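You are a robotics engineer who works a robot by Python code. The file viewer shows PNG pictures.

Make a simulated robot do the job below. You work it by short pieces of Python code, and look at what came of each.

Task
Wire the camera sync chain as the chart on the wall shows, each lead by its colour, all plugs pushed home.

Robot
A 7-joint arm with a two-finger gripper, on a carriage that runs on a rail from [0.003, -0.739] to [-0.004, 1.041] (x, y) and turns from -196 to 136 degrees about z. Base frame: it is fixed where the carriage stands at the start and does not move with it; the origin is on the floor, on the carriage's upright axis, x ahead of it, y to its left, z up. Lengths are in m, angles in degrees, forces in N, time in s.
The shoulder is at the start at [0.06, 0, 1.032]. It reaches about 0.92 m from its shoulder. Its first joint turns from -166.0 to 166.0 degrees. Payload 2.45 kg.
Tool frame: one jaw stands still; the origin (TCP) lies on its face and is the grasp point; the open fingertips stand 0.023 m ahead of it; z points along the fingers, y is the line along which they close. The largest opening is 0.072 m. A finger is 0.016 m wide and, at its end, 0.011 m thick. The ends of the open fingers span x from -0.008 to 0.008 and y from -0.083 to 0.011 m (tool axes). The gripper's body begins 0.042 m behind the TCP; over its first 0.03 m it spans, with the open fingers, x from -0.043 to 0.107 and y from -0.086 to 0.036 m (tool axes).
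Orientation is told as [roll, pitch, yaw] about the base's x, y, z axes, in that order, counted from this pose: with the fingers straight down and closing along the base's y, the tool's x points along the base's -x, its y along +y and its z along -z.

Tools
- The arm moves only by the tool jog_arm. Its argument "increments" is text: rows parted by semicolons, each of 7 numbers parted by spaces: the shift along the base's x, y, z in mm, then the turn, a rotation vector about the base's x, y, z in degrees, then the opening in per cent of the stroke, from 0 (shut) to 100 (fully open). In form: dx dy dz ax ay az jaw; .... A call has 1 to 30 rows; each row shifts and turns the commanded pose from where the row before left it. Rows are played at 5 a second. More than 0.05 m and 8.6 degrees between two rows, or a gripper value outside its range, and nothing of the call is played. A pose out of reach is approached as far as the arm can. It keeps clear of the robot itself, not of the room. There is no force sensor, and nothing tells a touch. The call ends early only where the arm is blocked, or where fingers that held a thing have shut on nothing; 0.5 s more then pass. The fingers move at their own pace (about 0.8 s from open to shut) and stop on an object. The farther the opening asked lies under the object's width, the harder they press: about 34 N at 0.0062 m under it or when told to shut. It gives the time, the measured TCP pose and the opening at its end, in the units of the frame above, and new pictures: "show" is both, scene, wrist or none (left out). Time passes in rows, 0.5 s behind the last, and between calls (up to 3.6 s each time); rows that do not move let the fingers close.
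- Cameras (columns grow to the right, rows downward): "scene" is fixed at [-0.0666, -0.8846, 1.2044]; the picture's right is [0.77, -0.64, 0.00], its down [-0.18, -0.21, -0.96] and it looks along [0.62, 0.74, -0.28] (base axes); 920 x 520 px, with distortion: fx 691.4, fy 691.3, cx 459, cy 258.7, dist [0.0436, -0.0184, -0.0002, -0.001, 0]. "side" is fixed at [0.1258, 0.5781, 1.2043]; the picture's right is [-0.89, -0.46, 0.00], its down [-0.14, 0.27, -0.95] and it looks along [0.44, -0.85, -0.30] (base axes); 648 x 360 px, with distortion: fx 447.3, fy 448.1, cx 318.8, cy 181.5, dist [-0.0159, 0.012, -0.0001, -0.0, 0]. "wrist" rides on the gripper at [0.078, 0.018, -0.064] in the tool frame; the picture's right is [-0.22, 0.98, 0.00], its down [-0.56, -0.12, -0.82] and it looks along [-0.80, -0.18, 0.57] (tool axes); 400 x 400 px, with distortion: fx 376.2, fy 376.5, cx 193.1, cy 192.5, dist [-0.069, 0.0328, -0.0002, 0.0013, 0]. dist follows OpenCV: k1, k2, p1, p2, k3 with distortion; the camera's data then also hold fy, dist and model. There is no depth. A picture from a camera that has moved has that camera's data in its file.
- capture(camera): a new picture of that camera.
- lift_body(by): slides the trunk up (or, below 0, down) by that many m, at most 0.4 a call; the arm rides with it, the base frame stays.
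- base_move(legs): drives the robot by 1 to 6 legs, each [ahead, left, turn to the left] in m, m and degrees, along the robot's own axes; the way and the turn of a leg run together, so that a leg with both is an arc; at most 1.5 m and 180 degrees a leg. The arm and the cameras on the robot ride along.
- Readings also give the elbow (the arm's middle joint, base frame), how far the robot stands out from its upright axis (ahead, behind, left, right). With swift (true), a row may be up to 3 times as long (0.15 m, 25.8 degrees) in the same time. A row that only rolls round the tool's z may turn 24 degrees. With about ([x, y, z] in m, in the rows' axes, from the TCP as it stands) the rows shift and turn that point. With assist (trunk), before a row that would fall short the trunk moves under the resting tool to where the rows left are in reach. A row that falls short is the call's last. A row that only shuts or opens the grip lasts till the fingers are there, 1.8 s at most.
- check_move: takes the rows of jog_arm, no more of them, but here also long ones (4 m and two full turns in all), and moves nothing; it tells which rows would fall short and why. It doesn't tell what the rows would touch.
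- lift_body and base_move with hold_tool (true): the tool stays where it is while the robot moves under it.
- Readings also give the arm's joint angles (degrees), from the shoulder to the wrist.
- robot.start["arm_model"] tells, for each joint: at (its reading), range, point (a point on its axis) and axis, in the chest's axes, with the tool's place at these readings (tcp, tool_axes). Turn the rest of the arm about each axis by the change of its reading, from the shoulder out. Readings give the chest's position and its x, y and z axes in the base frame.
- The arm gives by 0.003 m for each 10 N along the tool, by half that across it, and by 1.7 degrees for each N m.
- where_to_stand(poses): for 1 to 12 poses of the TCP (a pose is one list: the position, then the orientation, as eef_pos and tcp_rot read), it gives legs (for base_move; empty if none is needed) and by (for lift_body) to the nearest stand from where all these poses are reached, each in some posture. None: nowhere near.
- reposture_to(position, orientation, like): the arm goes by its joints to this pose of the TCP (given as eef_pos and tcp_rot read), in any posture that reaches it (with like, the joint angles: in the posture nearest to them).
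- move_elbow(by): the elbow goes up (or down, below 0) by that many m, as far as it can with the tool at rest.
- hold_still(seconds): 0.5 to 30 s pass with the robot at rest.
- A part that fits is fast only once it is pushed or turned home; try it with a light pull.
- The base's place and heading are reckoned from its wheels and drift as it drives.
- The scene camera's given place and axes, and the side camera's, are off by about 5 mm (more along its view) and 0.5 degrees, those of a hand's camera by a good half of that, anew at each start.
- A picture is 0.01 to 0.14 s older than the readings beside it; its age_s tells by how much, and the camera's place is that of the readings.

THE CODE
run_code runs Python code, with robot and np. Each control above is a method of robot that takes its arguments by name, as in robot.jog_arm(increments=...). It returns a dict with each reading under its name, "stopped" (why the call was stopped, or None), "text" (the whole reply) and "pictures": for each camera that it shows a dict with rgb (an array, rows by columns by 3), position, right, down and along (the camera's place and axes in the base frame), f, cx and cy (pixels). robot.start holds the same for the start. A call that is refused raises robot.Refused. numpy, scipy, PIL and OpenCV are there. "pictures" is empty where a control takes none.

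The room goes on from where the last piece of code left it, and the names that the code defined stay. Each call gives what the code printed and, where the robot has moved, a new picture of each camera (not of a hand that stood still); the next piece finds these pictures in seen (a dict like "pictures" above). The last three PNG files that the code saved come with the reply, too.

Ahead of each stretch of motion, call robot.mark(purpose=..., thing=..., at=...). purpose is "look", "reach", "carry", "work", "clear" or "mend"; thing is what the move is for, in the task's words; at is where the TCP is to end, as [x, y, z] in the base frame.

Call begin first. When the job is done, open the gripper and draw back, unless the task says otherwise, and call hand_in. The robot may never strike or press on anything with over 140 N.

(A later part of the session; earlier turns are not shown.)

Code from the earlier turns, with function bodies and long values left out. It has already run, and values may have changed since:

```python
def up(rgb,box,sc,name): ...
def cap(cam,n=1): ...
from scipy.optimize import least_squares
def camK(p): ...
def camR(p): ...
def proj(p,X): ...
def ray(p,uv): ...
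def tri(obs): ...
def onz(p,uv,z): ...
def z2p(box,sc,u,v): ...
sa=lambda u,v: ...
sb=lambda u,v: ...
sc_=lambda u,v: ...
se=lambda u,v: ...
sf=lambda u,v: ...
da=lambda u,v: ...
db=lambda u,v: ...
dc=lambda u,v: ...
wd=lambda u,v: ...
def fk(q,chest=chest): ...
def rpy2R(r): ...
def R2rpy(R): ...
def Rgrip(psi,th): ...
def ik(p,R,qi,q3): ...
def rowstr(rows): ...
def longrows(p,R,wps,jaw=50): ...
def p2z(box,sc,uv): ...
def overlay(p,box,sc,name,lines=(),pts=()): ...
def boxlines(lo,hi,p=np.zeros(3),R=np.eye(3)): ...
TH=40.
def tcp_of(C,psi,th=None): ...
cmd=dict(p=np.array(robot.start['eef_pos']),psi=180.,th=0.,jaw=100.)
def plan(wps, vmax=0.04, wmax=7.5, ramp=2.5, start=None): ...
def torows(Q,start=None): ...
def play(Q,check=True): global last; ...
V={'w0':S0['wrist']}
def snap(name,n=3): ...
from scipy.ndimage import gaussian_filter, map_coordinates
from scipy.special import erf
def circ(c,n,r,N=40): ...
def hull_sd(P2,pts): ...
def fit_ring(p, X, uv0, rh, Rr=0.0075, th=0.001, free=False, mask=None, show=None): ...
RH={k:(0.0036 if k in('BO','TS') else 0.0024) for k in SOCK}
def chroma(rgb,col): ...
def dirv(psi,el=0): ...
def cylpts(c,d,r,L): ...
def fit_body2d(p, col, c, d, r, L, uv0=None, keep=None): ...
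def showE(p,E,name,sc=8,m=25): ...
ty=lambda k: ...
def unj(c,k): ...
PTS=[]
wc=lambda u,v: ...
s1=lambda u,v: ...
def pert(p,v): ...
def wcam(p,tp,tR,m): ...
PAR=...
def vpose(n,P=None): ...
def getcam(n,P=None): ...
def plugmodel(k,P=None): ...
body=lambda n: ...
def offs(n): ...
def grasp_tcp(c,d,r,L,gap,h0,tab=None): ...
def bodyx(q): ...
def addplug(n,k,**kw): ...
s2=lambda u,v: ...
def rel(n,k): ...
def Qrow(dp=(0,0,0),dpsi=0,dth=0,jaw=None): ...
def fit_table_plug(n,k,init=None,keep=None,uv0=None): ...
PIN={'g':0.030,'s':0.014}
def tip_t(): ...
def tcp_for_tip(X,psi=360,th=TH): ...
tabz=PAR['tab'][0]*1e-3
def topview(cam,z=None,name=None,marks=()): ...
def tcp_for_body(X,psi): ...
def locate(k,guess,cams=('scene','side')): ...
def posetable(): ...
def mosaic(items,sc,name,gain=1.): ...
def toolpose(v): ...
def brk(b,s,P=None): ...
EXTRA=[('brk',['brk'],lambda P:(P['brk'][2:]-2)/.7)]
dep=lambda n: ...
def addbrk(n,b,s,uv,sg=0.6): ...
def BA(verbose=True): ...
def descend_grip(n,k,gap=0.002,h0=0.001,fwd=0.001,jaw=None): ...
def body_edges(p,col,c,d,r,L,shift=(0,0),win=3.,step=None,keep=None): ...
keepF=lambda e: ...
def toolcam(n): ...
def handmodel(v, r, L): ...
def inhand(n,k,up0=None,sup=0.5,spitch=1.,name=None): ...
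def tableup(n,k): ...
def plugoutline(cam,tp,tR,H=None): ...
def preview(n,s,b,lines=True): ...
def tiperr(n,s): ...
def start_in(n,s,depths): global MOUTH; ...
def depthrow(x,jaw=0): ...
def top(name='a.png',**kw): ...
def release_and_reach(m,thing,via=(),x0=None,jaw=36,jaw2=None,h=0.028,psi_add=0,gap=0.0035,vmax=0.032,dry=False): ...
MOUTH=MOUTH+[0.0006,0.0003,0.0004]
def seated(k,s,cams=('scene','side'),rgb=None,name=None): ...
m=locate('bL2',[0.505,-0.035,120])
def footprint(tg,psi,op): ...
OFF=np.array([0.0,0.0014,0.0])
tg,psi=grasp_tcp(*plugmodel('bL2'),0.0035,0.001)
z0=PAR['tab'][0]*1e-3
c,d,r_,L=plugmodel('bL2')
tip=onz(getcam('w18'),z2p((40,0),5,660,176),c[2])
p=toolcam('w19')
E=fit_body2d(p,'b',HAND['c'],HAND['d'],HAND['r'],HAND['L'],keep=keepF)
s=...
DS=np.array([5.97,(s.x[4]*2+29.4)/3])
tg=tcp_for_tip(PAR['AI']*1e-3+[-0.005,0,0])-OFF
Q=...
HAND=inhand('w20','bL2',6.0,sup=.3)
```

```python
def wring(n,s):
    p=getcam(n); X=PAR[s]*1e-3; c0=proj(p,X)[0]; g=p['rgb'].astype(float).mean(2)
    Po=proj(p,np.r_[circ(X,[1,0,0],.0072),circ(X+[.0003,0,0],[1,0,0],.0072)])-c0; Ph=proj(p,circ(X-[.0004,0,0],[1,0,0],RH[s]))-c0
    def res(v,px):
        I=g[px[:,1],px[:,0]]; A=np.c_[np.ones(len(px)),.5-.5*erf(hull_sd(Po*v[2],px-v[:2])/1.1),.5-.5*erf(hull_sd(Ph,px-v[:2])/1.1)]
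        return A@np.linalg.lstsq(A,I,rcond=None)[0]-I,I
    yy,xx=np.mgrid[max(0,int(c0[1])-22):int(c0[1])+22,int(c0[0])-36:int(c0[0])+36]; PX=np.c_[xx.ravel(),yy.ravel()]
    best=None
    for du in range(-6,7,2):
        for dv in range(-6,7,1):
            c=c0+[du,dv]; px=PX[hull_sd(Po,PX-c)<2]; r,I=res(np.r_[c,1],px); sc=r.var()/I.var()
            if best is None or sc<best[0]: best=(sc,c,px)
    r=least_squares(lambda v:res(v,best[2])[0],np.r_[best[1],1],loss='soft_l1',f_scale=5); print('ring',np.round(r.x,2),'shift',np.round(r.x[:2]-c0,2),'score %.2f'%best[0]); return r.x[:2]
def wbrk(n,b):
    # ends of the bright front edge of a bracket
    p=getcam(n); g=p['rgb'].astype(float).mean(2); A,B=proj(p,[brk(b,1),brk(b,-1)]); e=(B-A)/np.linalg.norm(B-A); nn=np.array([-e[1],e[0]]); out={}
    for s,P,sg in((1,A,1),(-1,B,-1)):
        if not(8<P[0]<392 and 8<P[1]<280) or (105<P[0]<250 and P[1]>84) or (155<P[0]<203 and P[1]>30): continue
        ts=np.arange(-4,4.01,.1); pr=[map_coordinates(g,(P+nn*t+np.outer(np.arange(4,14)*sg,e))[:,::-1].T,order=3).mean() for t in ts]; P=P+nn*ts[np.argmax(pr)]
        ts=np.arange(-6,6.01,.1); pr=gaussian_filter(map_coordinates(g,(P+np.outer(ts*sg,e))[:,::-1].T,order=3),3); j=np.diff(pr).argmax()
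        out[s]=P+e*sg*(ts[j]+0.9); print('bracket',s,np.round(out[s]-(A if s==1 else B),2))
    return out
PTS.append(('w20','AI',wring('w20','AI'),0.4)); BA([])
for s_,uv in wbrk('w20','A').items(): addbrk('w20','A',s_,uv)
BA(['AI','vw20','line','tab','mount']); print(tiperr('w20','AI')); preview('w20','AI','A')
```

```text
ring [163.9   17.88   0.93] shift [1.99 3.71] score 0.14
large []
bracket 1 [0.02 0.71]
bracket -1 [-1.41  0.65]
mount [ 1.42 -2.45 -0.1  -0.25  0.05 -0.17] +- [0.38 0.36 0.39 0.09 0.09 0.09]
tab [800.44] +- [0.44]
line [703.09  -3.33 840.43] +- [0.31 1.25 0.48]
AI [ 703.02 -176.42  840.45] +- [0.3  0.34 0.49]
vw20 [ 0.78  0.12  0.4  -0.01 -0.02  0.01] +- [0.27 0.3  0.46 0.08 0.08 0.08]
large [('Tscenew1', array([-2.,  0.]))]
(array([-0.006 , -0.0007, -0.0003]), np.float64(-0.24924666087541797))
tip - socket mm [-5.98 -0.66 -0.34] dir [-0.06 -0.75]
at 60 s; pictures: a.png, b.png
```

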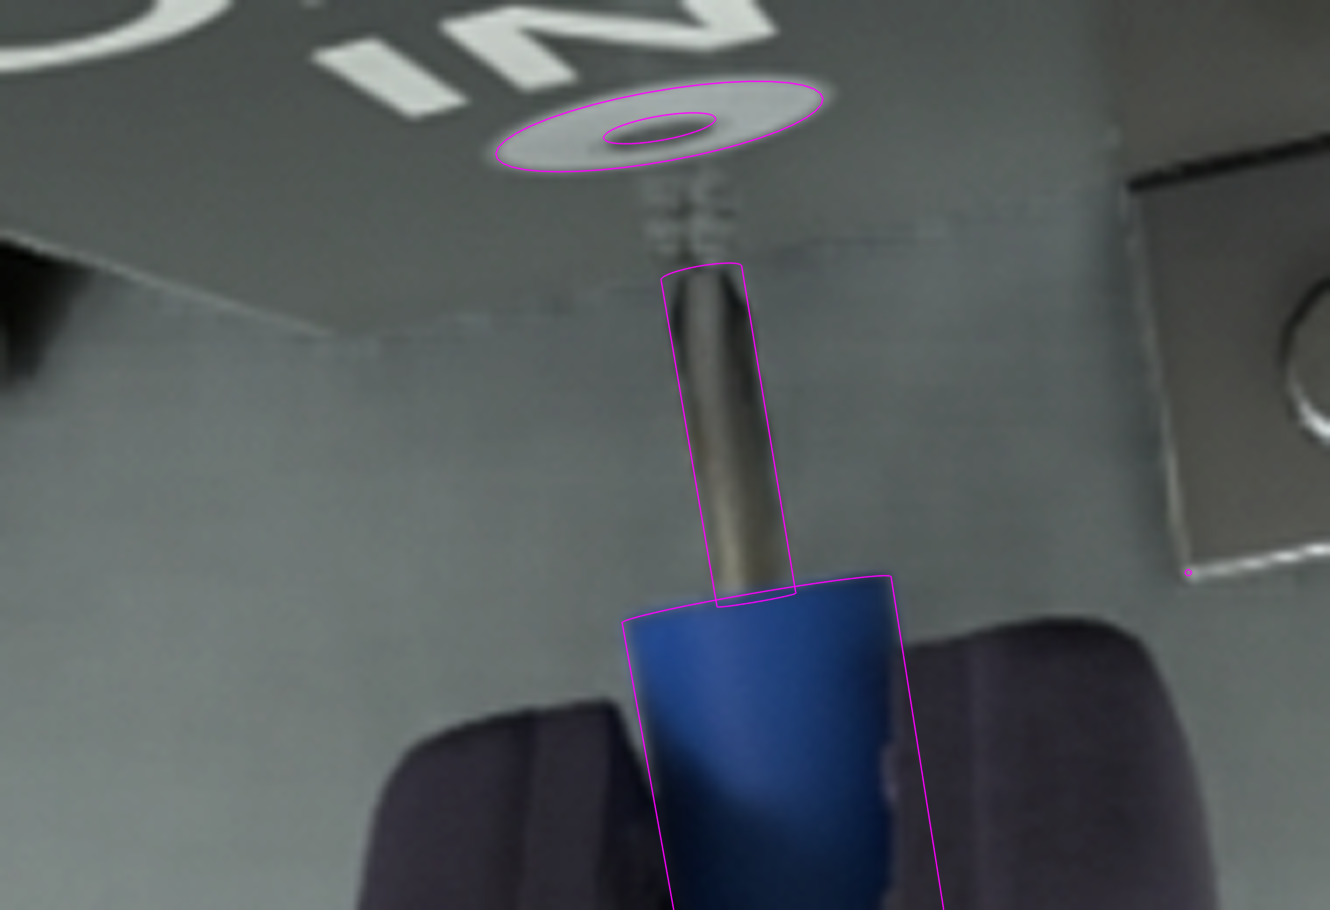

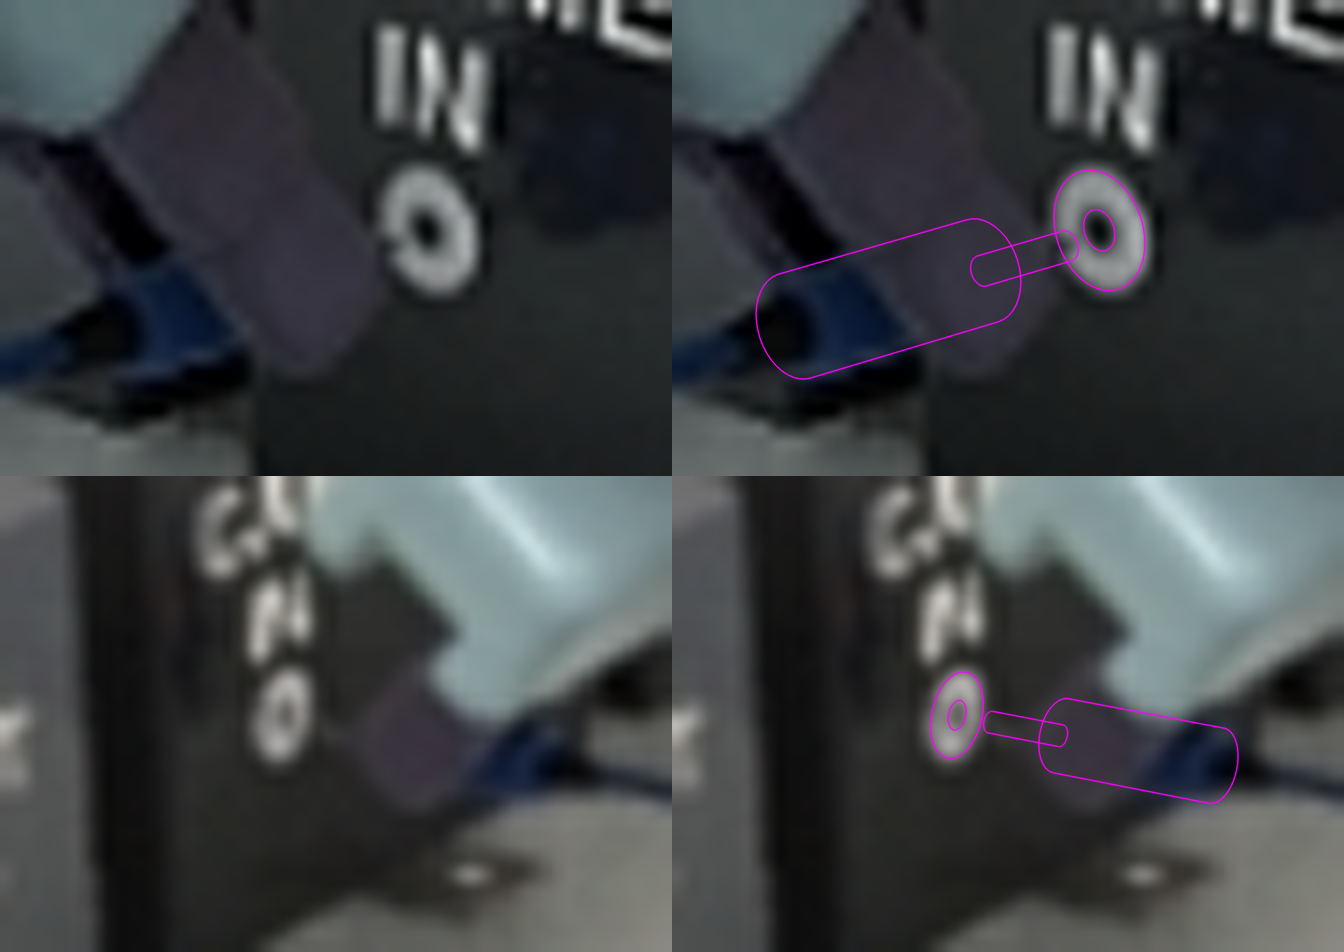

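```python
def start_in(n,s,depths,bias=(0,0,0)):
    e,yaw=tiperr(n,s); e=e+np.array(bias)*1e-3; print('err',np.round(e*1e3,2),round(yaw,2))
    tipc=cmd['p']+Rgrip(cmd['psi'],cmd['th'])@tip_t(); global MOUTH
    MOUTH=tipc-e; psi=cmd['psi']-0.6*yaw
    ax=dirv(-np.degrees(PAR['line'][1]/1000))
    return play([np.r_[tcp_for_tip(MOUTH+ax*x*1e-3,psi),psi,TH,0] for x in depths],False)
robot.mark(purpose='work',thing='push blue plug into CAMERA A IN',at=[float(v) for v in tcp_for_tip(PAR['AI']*1e-3+[0.014,0,0])])
start_in('w20','AI',[-3.5,-1.5,0.5,2.5,4.5],(0,-0.1,-0.3)); snap('w21'); print(offs('w21'))
inhand('w21','bL2',6,sup=.3); preview('w21','AI','A')
```

```text
err [-5.98 -0.76 -0.64] -0.25
rows 5 t 61.3 stopped None pos [0.6695, -0.1809, 0.8575] err mm [-1.4  0.9 -0.6] deg [-0.    0.4  -0.25] open 0.0104 q [-8.3, 59.5, -43.4, 101.2, -50.5, -49.8, -96.9] chest [0.0002, 0.0005, 1.0334]
(array([-0.0016,  0.0006, -0.0001]), array([-0.082 ,  0.3949, -0.1949]))
w21 in hand [ 0.51  4.79  6.86  0.21 -0.45] +- [0.07 0.11 0.44 0.29 0.93] n 33 rms 0.25
tip - socket mm [3.86 0.13 0.45] dir [-0.19 -1.07]
at 61 s; pictures: scene, wrist, side, a.png, b.png
```

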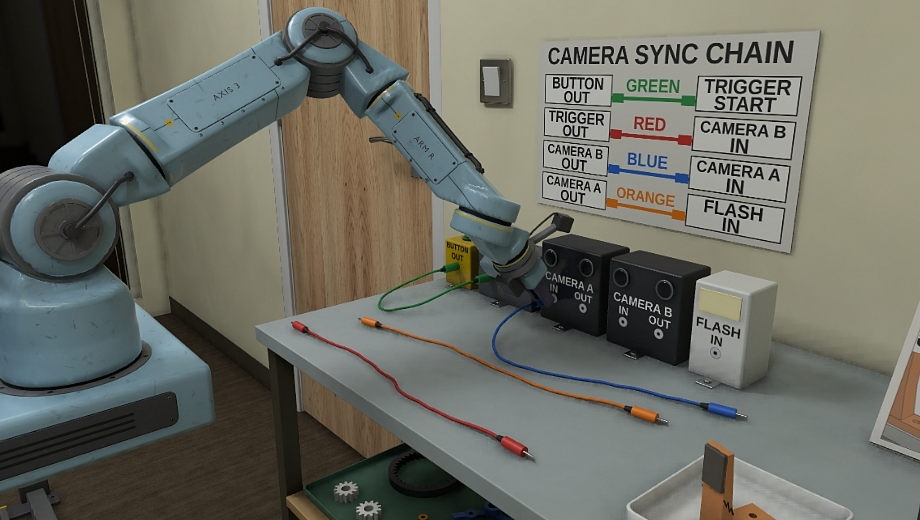

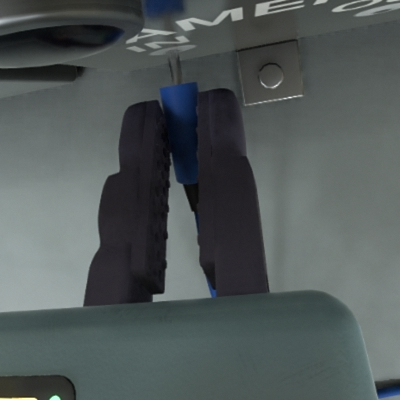

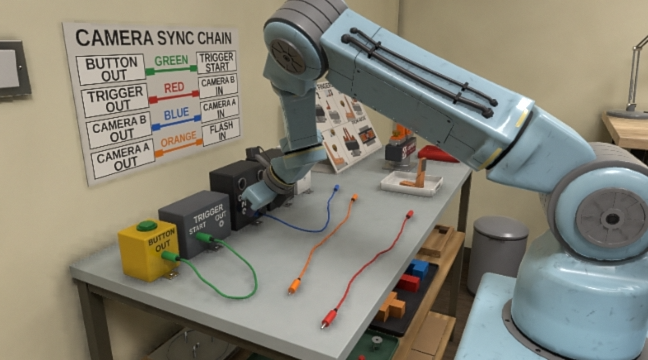

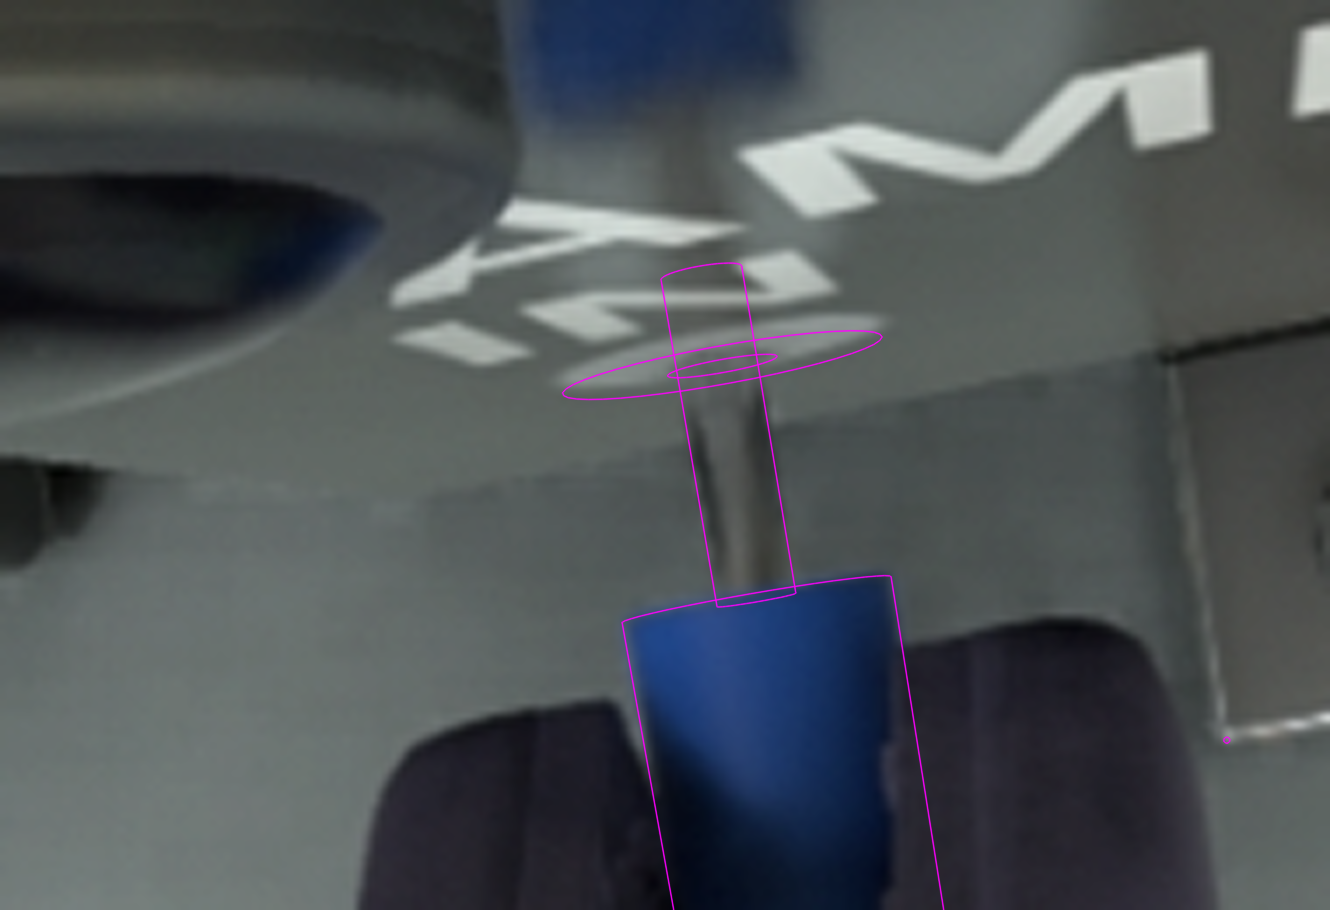

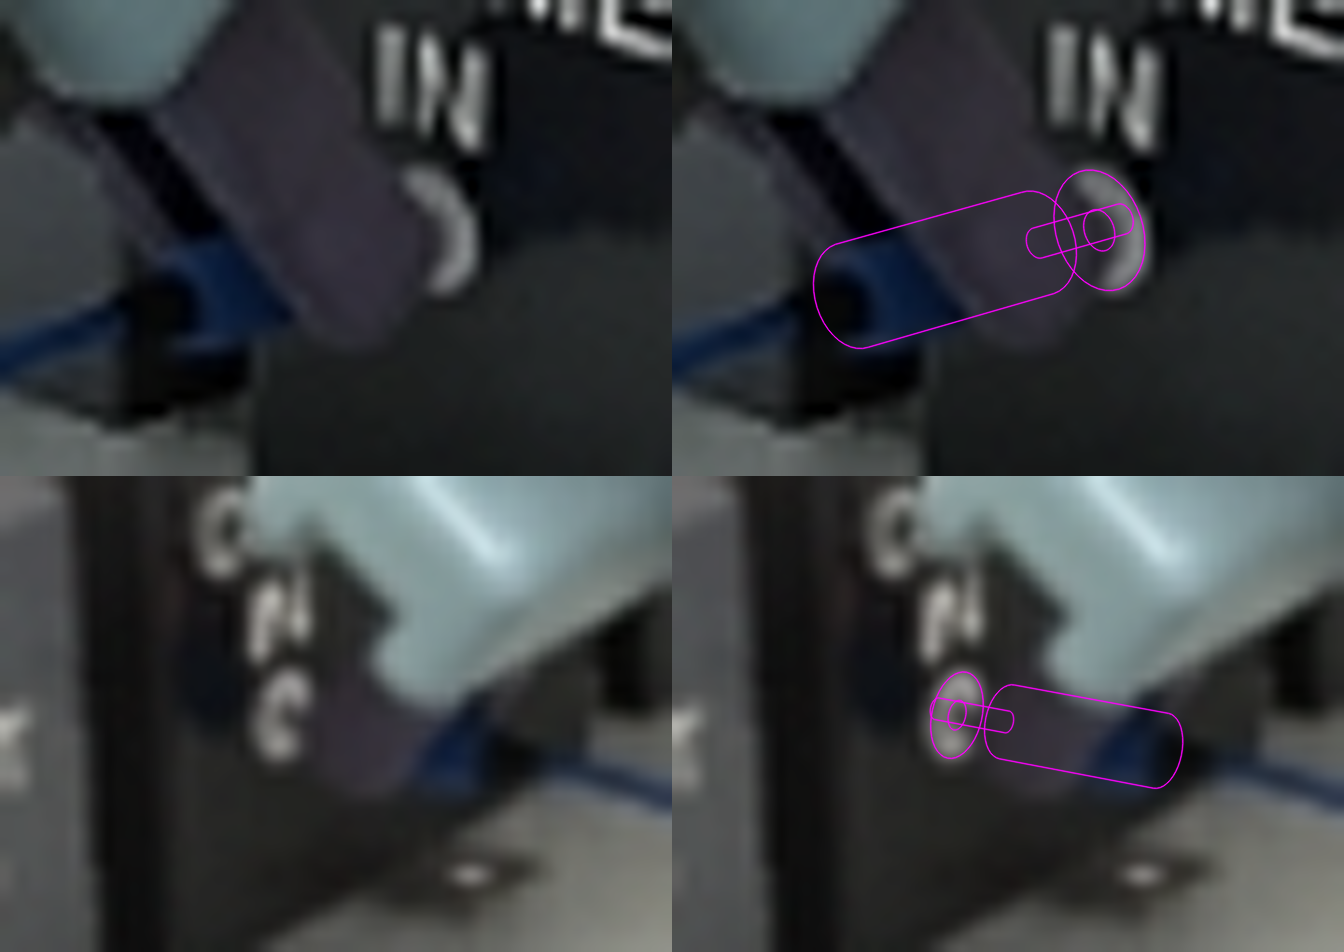

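```python
play([depthrow(x) for x in(7,10.5,14,16.5,18,18)],False); snap('w22'); print(offs('w22'))
def homecheck(n,s,b):
    for s_,uv in wbrk(n,b).items(): addbrk(n,b,s_,uv)
    BA(['v'+n]); print(n,'depth',np.round(tiperr(n,s)[0]*1e3,2))
homecheck('w22','AI','A'); preview('w22','AI','A')
mosaic([(V['w21']['rgb'],(140,50,220,220)),(V['w22']['rgb'],(140,50,220,220))],7,'c.png',1.6)
```

```text
rows 6 t 62.6 stopped None pos [0.68, -0.1816, 0.8564] err mm [-4.4  0.2 -0.8] deg [-0.    0.5  -0.05] open 0.0104 q [-7.8, 60.2, -43.1, 98.7, -52.9, -48.9, -94.6] chest [-0.0005, 0.0, 1.0325]
(array([-0.0052,  0.0006, -0.0003]), array([-0.1058,  0.5767,  0.0339]))
bracket -1 [-1.21  0.69]
vw22 [ 0.13 -0.3   0.02 -0.01 -0.    0.  ] +- [0.31 0.32 0.5  0.08 0.08 0.08]
large []
w22 depth [13.86 -0.05 -0.73]
tip - socket mm [13.86 -0.05 -0.73] dir [ 0.04 -1.24]
at 63 s; pictures: scene, wrist, side, a.png, b.png, c.png
```

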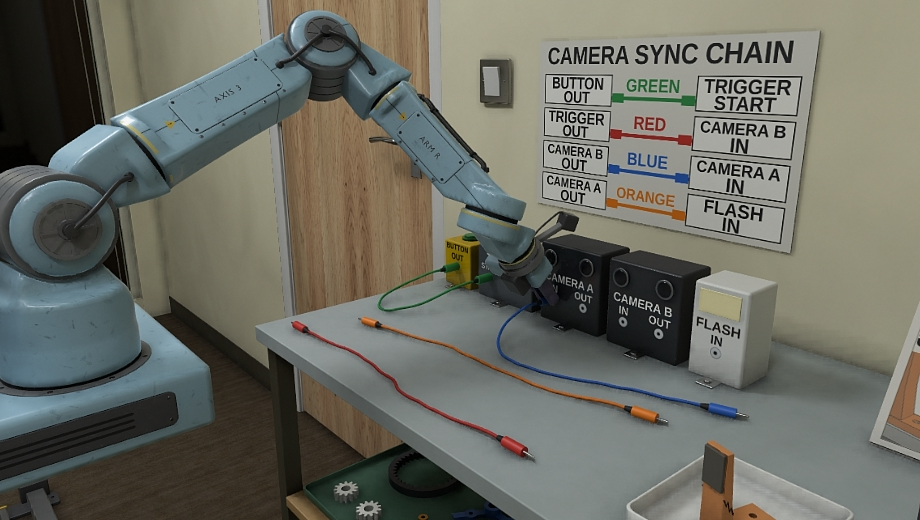

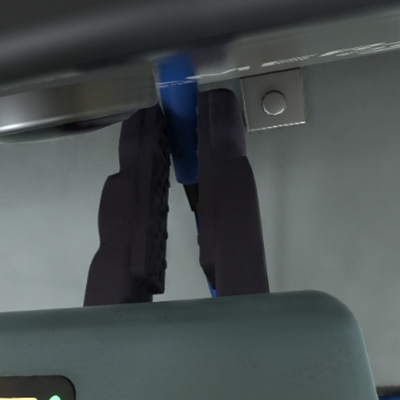

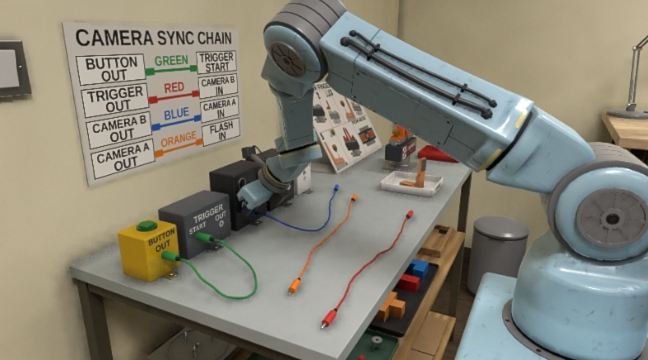

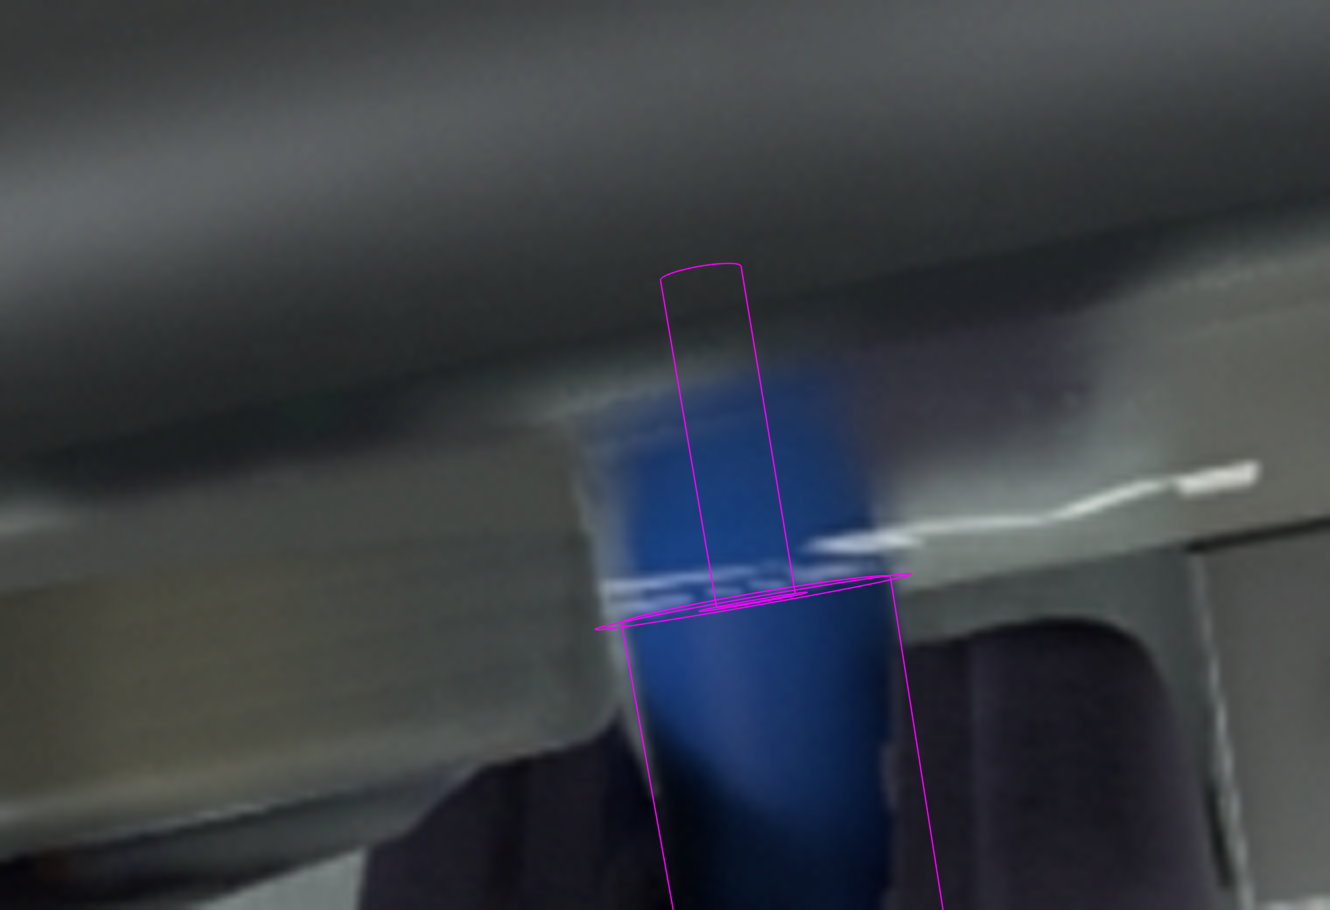

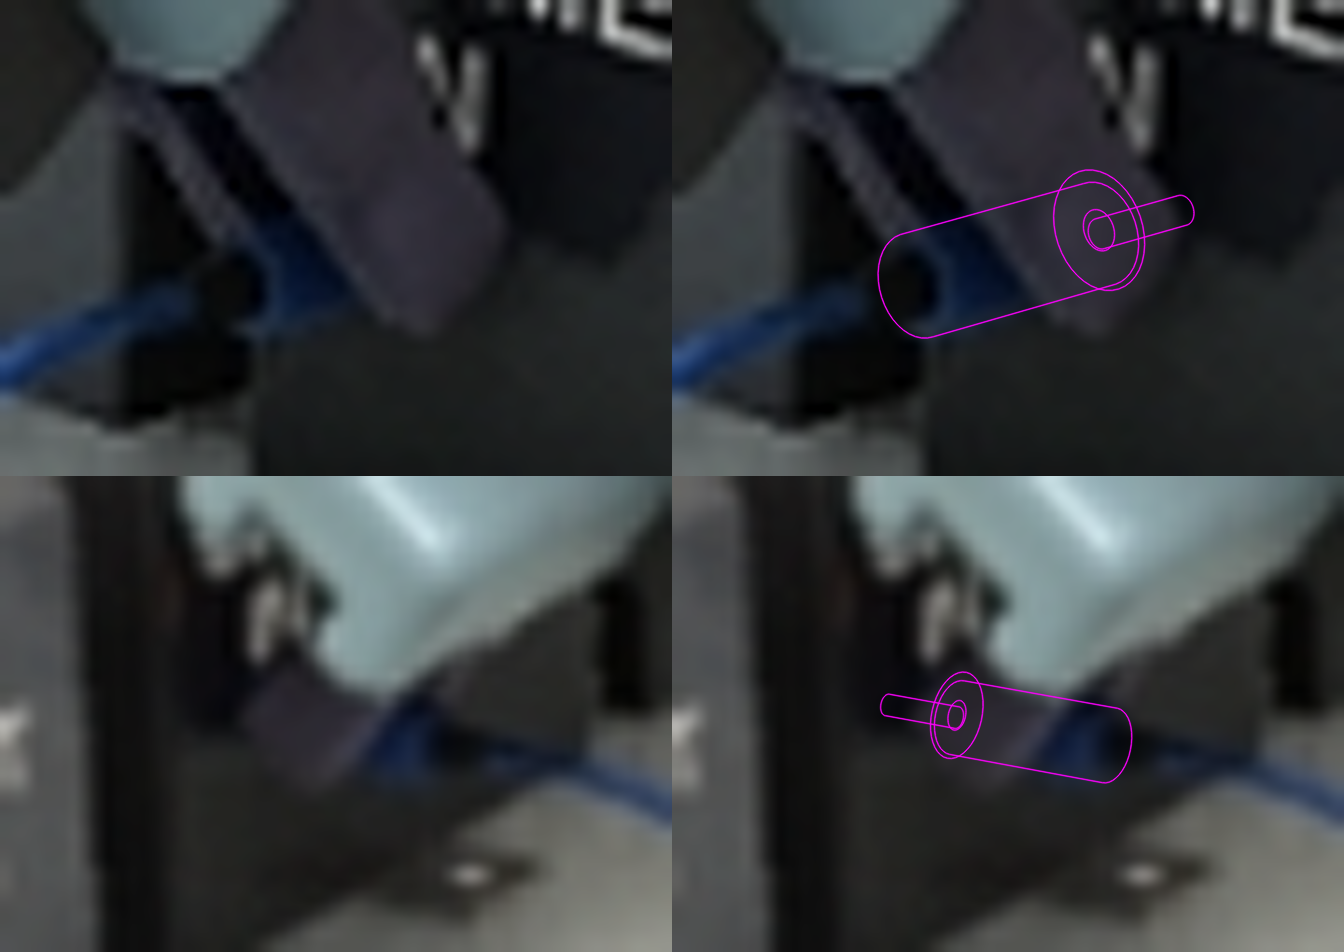

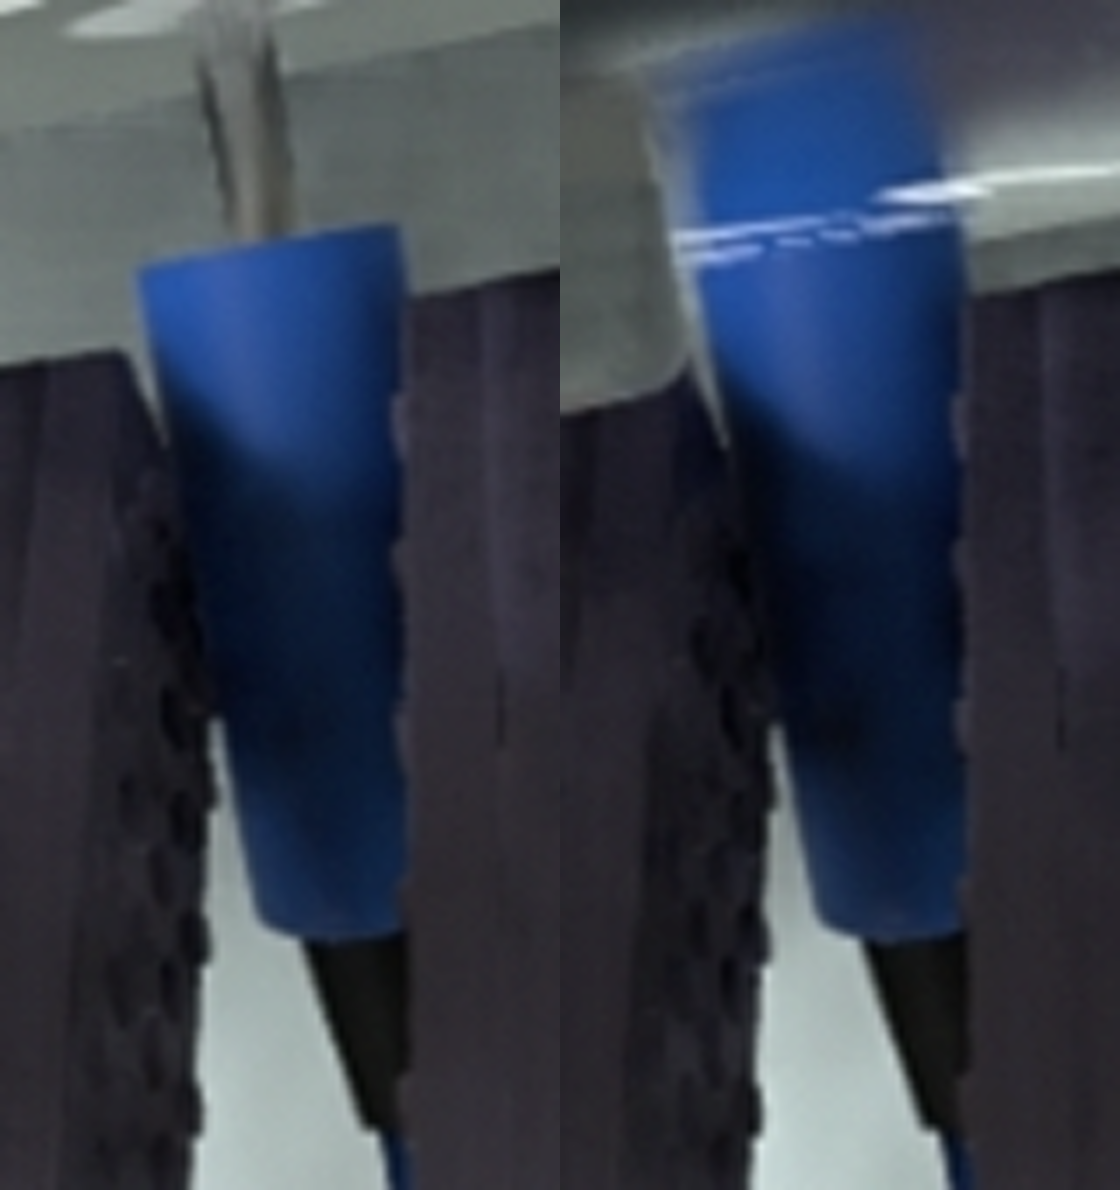

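```python
def pull(n0,n,s,b,thing):
    robot.mark(purpose='work',thing='light pull on '+thing,at=[float(v) for v in depthrow(12.8)[:3]])
    play([depthrow(x) for x in(14.6,12.8)],False); snap(n); print(offs(n)); homecheck(n,s,b)
    mosaic([(V[n0]['rgb'],(130,45,230,135)),(V[n]['rgb'],(130,45,230,135))],7,'a.png',1.6)
pull('w22','w23','AI','A','blue plug in CAMERA A IN')
g=onz(getcam('scene'),(722,411),tabz+0.006); m=locate('bR2',[g[0],g[1],-76]); top('b.png');
```

```text
rows 2 t 63.2 stopped None pos [0.6799, -0.1815, 0.8563] err mm [ 0.7  0.3 -1.8] deg [-0.08  0.3  -0.21] open 0.0104 q [-8.0, 60.0, -43.1, 99.1, -52.0, -48.9, -95.3] chest [0.0009, 0.0004, 1.0331]
(array([ 0.0005,  0.0008, -0.0014]), array([-0.1474,  0.2767, -0.1251]))
bracket -1 [-1.48 -1.09]
vw23 [-0.32 -0.33  0.08 -0.01  0.01 -0.01] +- [0.3  0.3  0.5  0.08 0.08 0.08]
large []
w23 depth [13.99 -0.13 -0.75]
bR2 [ 632.4 -512.1  -70.2] n [70, 20] rms 0.31
at 63 s; pictures: scene, wrist, side, a.png, b.png
```

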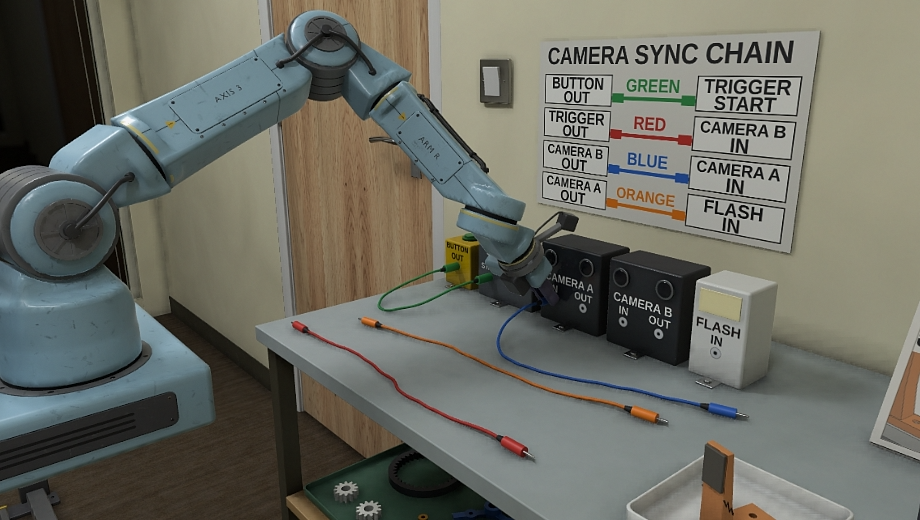

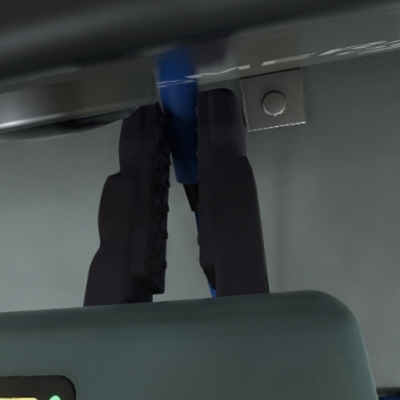

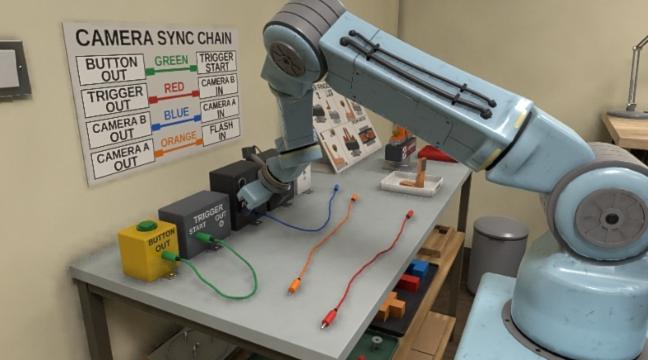

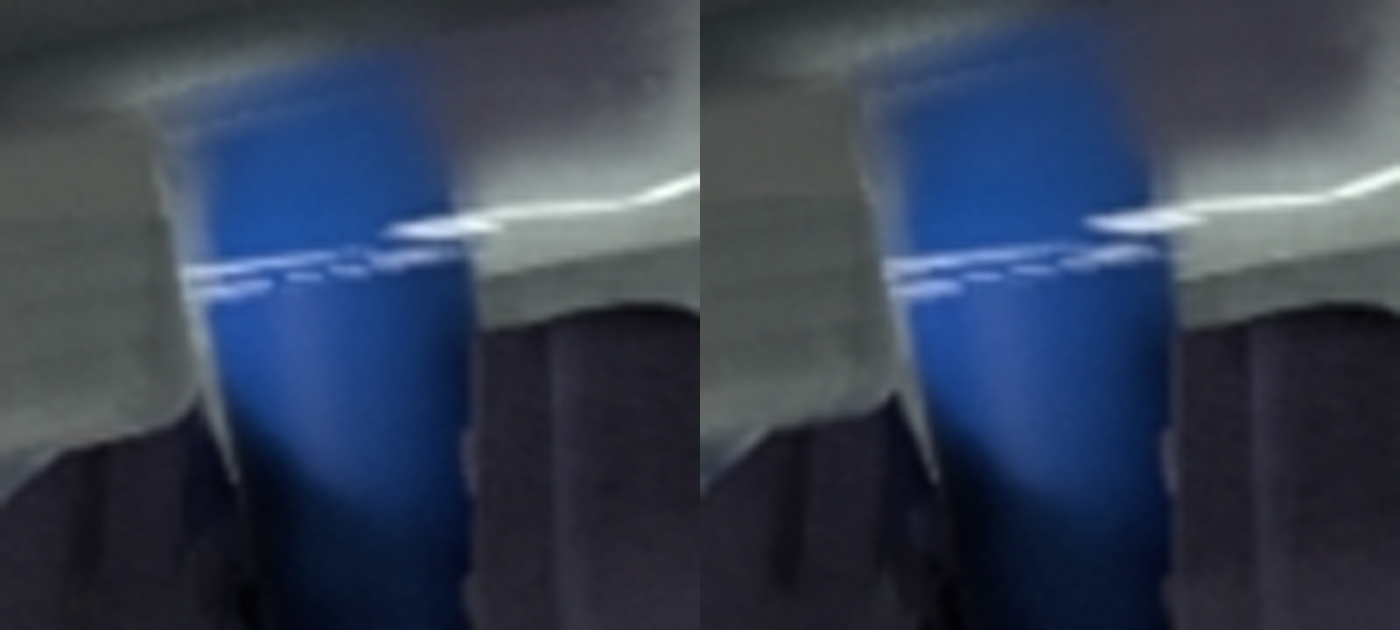

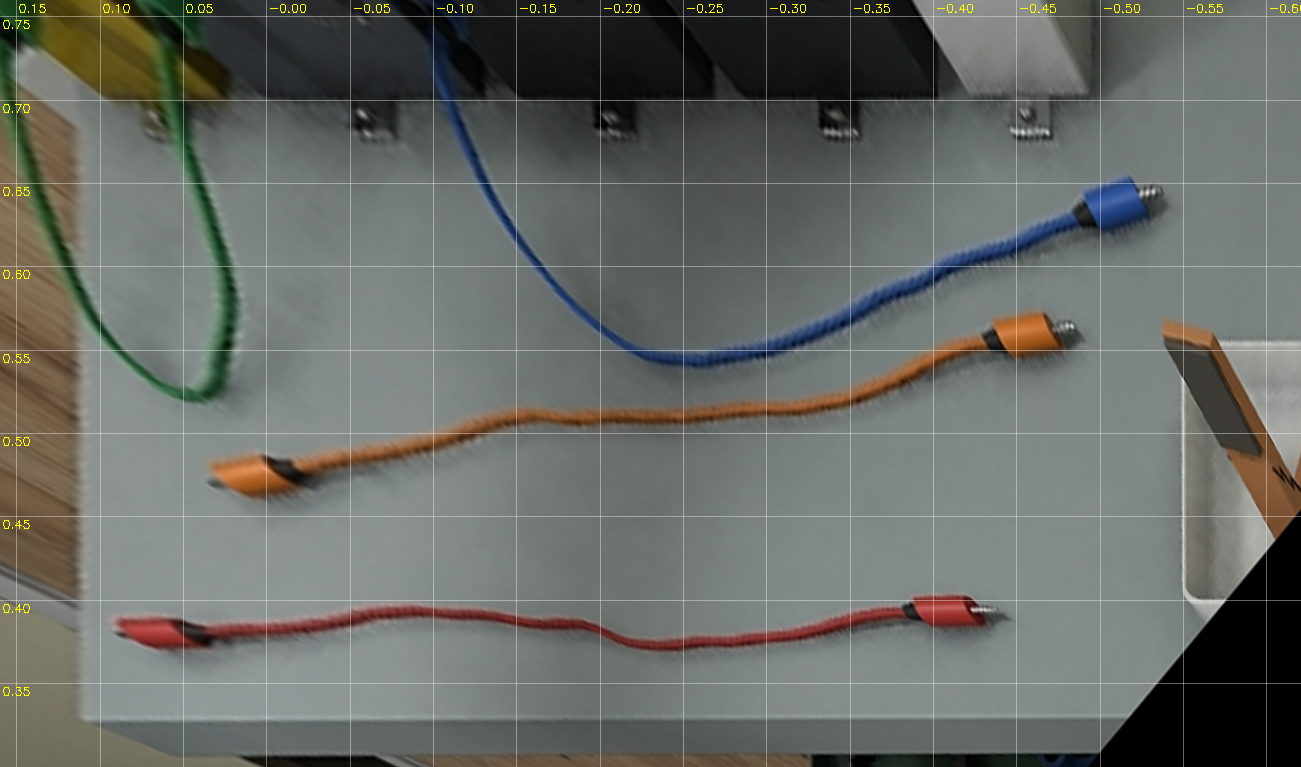

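```python
OFF=np.array([-0.0005,0.0009,-0.0003])
Q=release_and_reach(m,'blue lead, free plug',via=[([0.62,-0.33,0.90],325)],jaw=32,h=0.024)
snap('w24'); print(offs('w24'))
E=addplug('w24','bR2',keep=keepF); BA(['bR2','vw24','tab','dim']); rel('w24','bR2')
tg,psi=grasp_tcp(*plugmodel('bR2'),0.0025,0.001); print(bodyx(np.r_[tg,psi,TH]))
overlay(getcam('w24'),(40,0,300,260),4,'a.png',footprint(tg,psi,last['opening']));
```

```text
15 max body x 0.689
rows 1 t 63.9 stopped None pos [0.6789, -0.1817, 0.8594] err mm [-0.3  0.1  1.3] deg [ 0.15 -0.1  -0.32] open 0.0226 q [-7.8, 59.8, -43.0, 99.3, -51.5, -49.2, -95.6] chest [0.0005, 0.0005, 1.0333]
rows 15 t 67.4 stopped None pos [0.6169, -0.5034, 0.8483] err mm [-2.2 -0.7 -0.2] deg [-0.03  0.07  0.03] open 0.0226 q [11.7, 78.8, -60.9, 67.1, -103.0, -33.3, 6.2] chest [0.0005, 0.0006, 1.0327]
(array([-0.0013, -0.0011, -0.0005]), array([0.062 , 0.1768, 0.0781]))
tab [800.46] +- [0.42]
dim [ 7.51 30.05  5.97 29.69] +- [0.05 0.14 0.02 0.03]
bR2 [ 632.54 -512.2   -70.58] +- [0.46 0.39 0.53]
vw24 [-0.18  0.29 -0.45  0.01  0.01  0.  ] +- [0.39 0.36 0.45 0.08 0.08 0.08]
large []
corner above table 24.35, gap 5.21, behind front 19.34, yaw diff -0.46
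[ 0.691  -0.4688  0.8705]
at 67 s; pictures: scene, wrist, side, a.png
```

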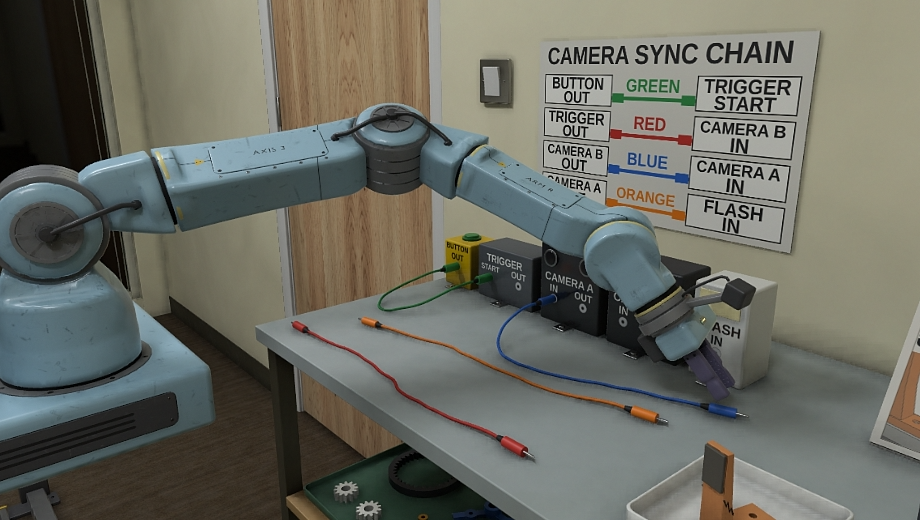

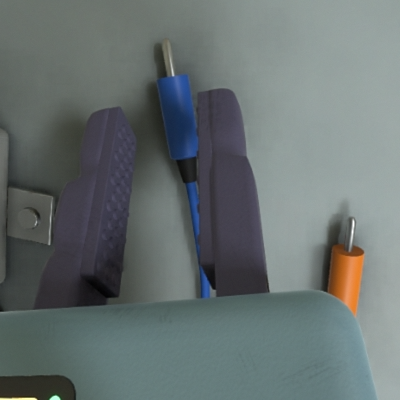

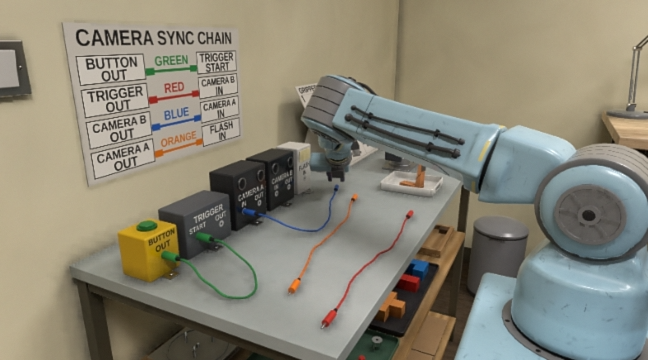

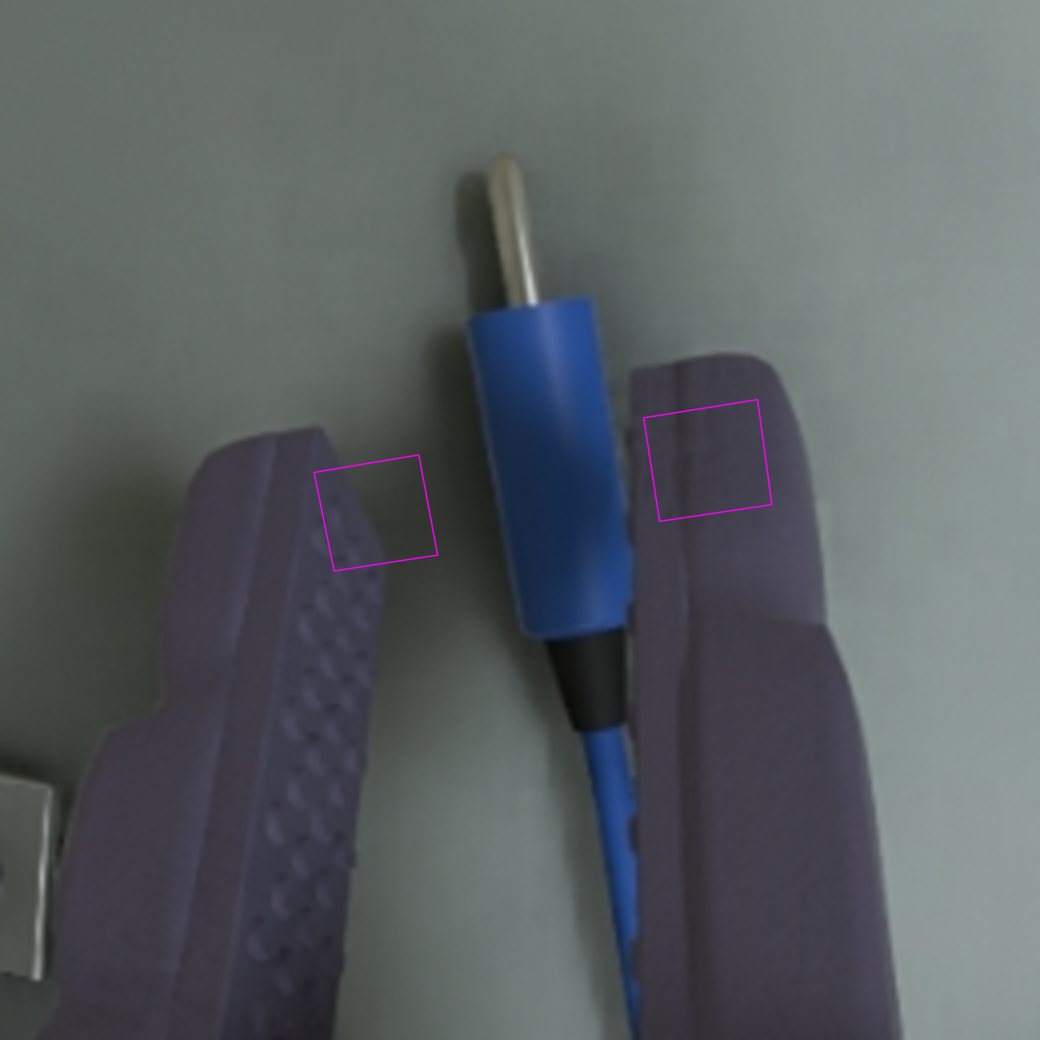

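```python
descend_grip('w24','bR2',gap=0.002,h0=0.0008,fwd=0.001); snap('w25'); tu=tableup('w25','bR2'); print(tu)
inhand('w25','bR2',tu,sup=5); HAND=inhand('w25','bR2',tu,sup=.3)
assert 0.0095<last['opening']<0.012
tg=tcp_for_tip(PAR['BOu']*1e-3+[-0.005,0,0])-[-0.001,0,-0.0003]
Q=plan([(cmd['p']+[-0.001,0.008,0.026],cmd['psi']+4,TH,0),([0.628,-0.43,0.868],330,TH,0),(tg+[-0.012,-0.003,0.003],357,TH,0),(tg,360,TH,0)],vmax=0.018,wmax=7.5,ramp=2.5)
print(len(Q),max((q[:3]+Rgrip(q[3],q[4])@tip_t())[0] for q in Q[:-3]),max(bodyx(q)[0] for q in Q))
robot.mark(purpose='carry',thing='blue plug to CAMERA B OUT',at=[float(v) for v in tg])
def aim(n,s,b):
    global HAND
    HAND=inhand(n,HAND['k'],HAND['v'][2],sup=.2)
    PTS.append((n,s,wring(n,s),0.4)); BA([])
    for s_,uv in wbrk(n,b).items(): addbrk(n,b,s_,uv)
    BA([s,'v'+n]); preview(n,s,b)
if play(Q): snap('w26'); print(offs('w26')); aim('w26','BOu','B')
```

```text
rows 7 t 69.4 stopped None pos [0.6222, -0.5041, 0.825] err mm [-0.9  0.2  0.1] deg [ 0.09  0.03 -0.04] open 0.0101 q [12.0, 81.7, -61.0, 64.8, -103.1, -32.8, 8.7] chest [0.0005, 0.0006, 1.0327]
4.107099142012793
w25 in hand [ 2.97  4.74  5.74 -0.13  0.46] +- [0.08 0.09 0.37 0.27 0.97] n 40 rms 0.32
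w25 in hand [ 2.95  4.84  5.27 -0.13  0.16] +- [0.07 0.09 0.39 0.26 0.88] n 40 rms 0.34
14 0.6794127631433439 0.6930141865744928
rows 14 t 72.7 stopped None pos [0.6593, -0.3756, 0.8593] err mm [-0.2  0.7  1.1] deg [ 0.08 -0.1   0.06] open 0.0105 q [20.9, 62.4, -30.7, 79.5, -72.7, -50.7, -90.9] chest [0.0005, 0.0006, 1.0328]
(array([-0.0002,  0.0015,  0.0014]), array([ 0.0326, -0.136 ,  0.0623]))
w26 in hand [3.74 4.92 5.34 0.37 0.16] +- [0.07 0.11 0.2  0.46 0.87] n 20 rms 0.19
ring [172.49  16.24   0.96] shift [-0.55  1.18] score 0.10
large []
BOu [ 703.69 -371.49  840.51] +- [0.33 0.31 0.46]
vw26 [ 0.18 -0.15  0.01 -0.   -0.   -0.  ] +- [0.31 0.3  0.49 0.08 0.08 0.08]
large []
tip - socket mm [-3.11  1.68  1.88] dir [0.43 0.3 ]
at 73 s; pictures: scene, wrist, side, a.png, b.png
```

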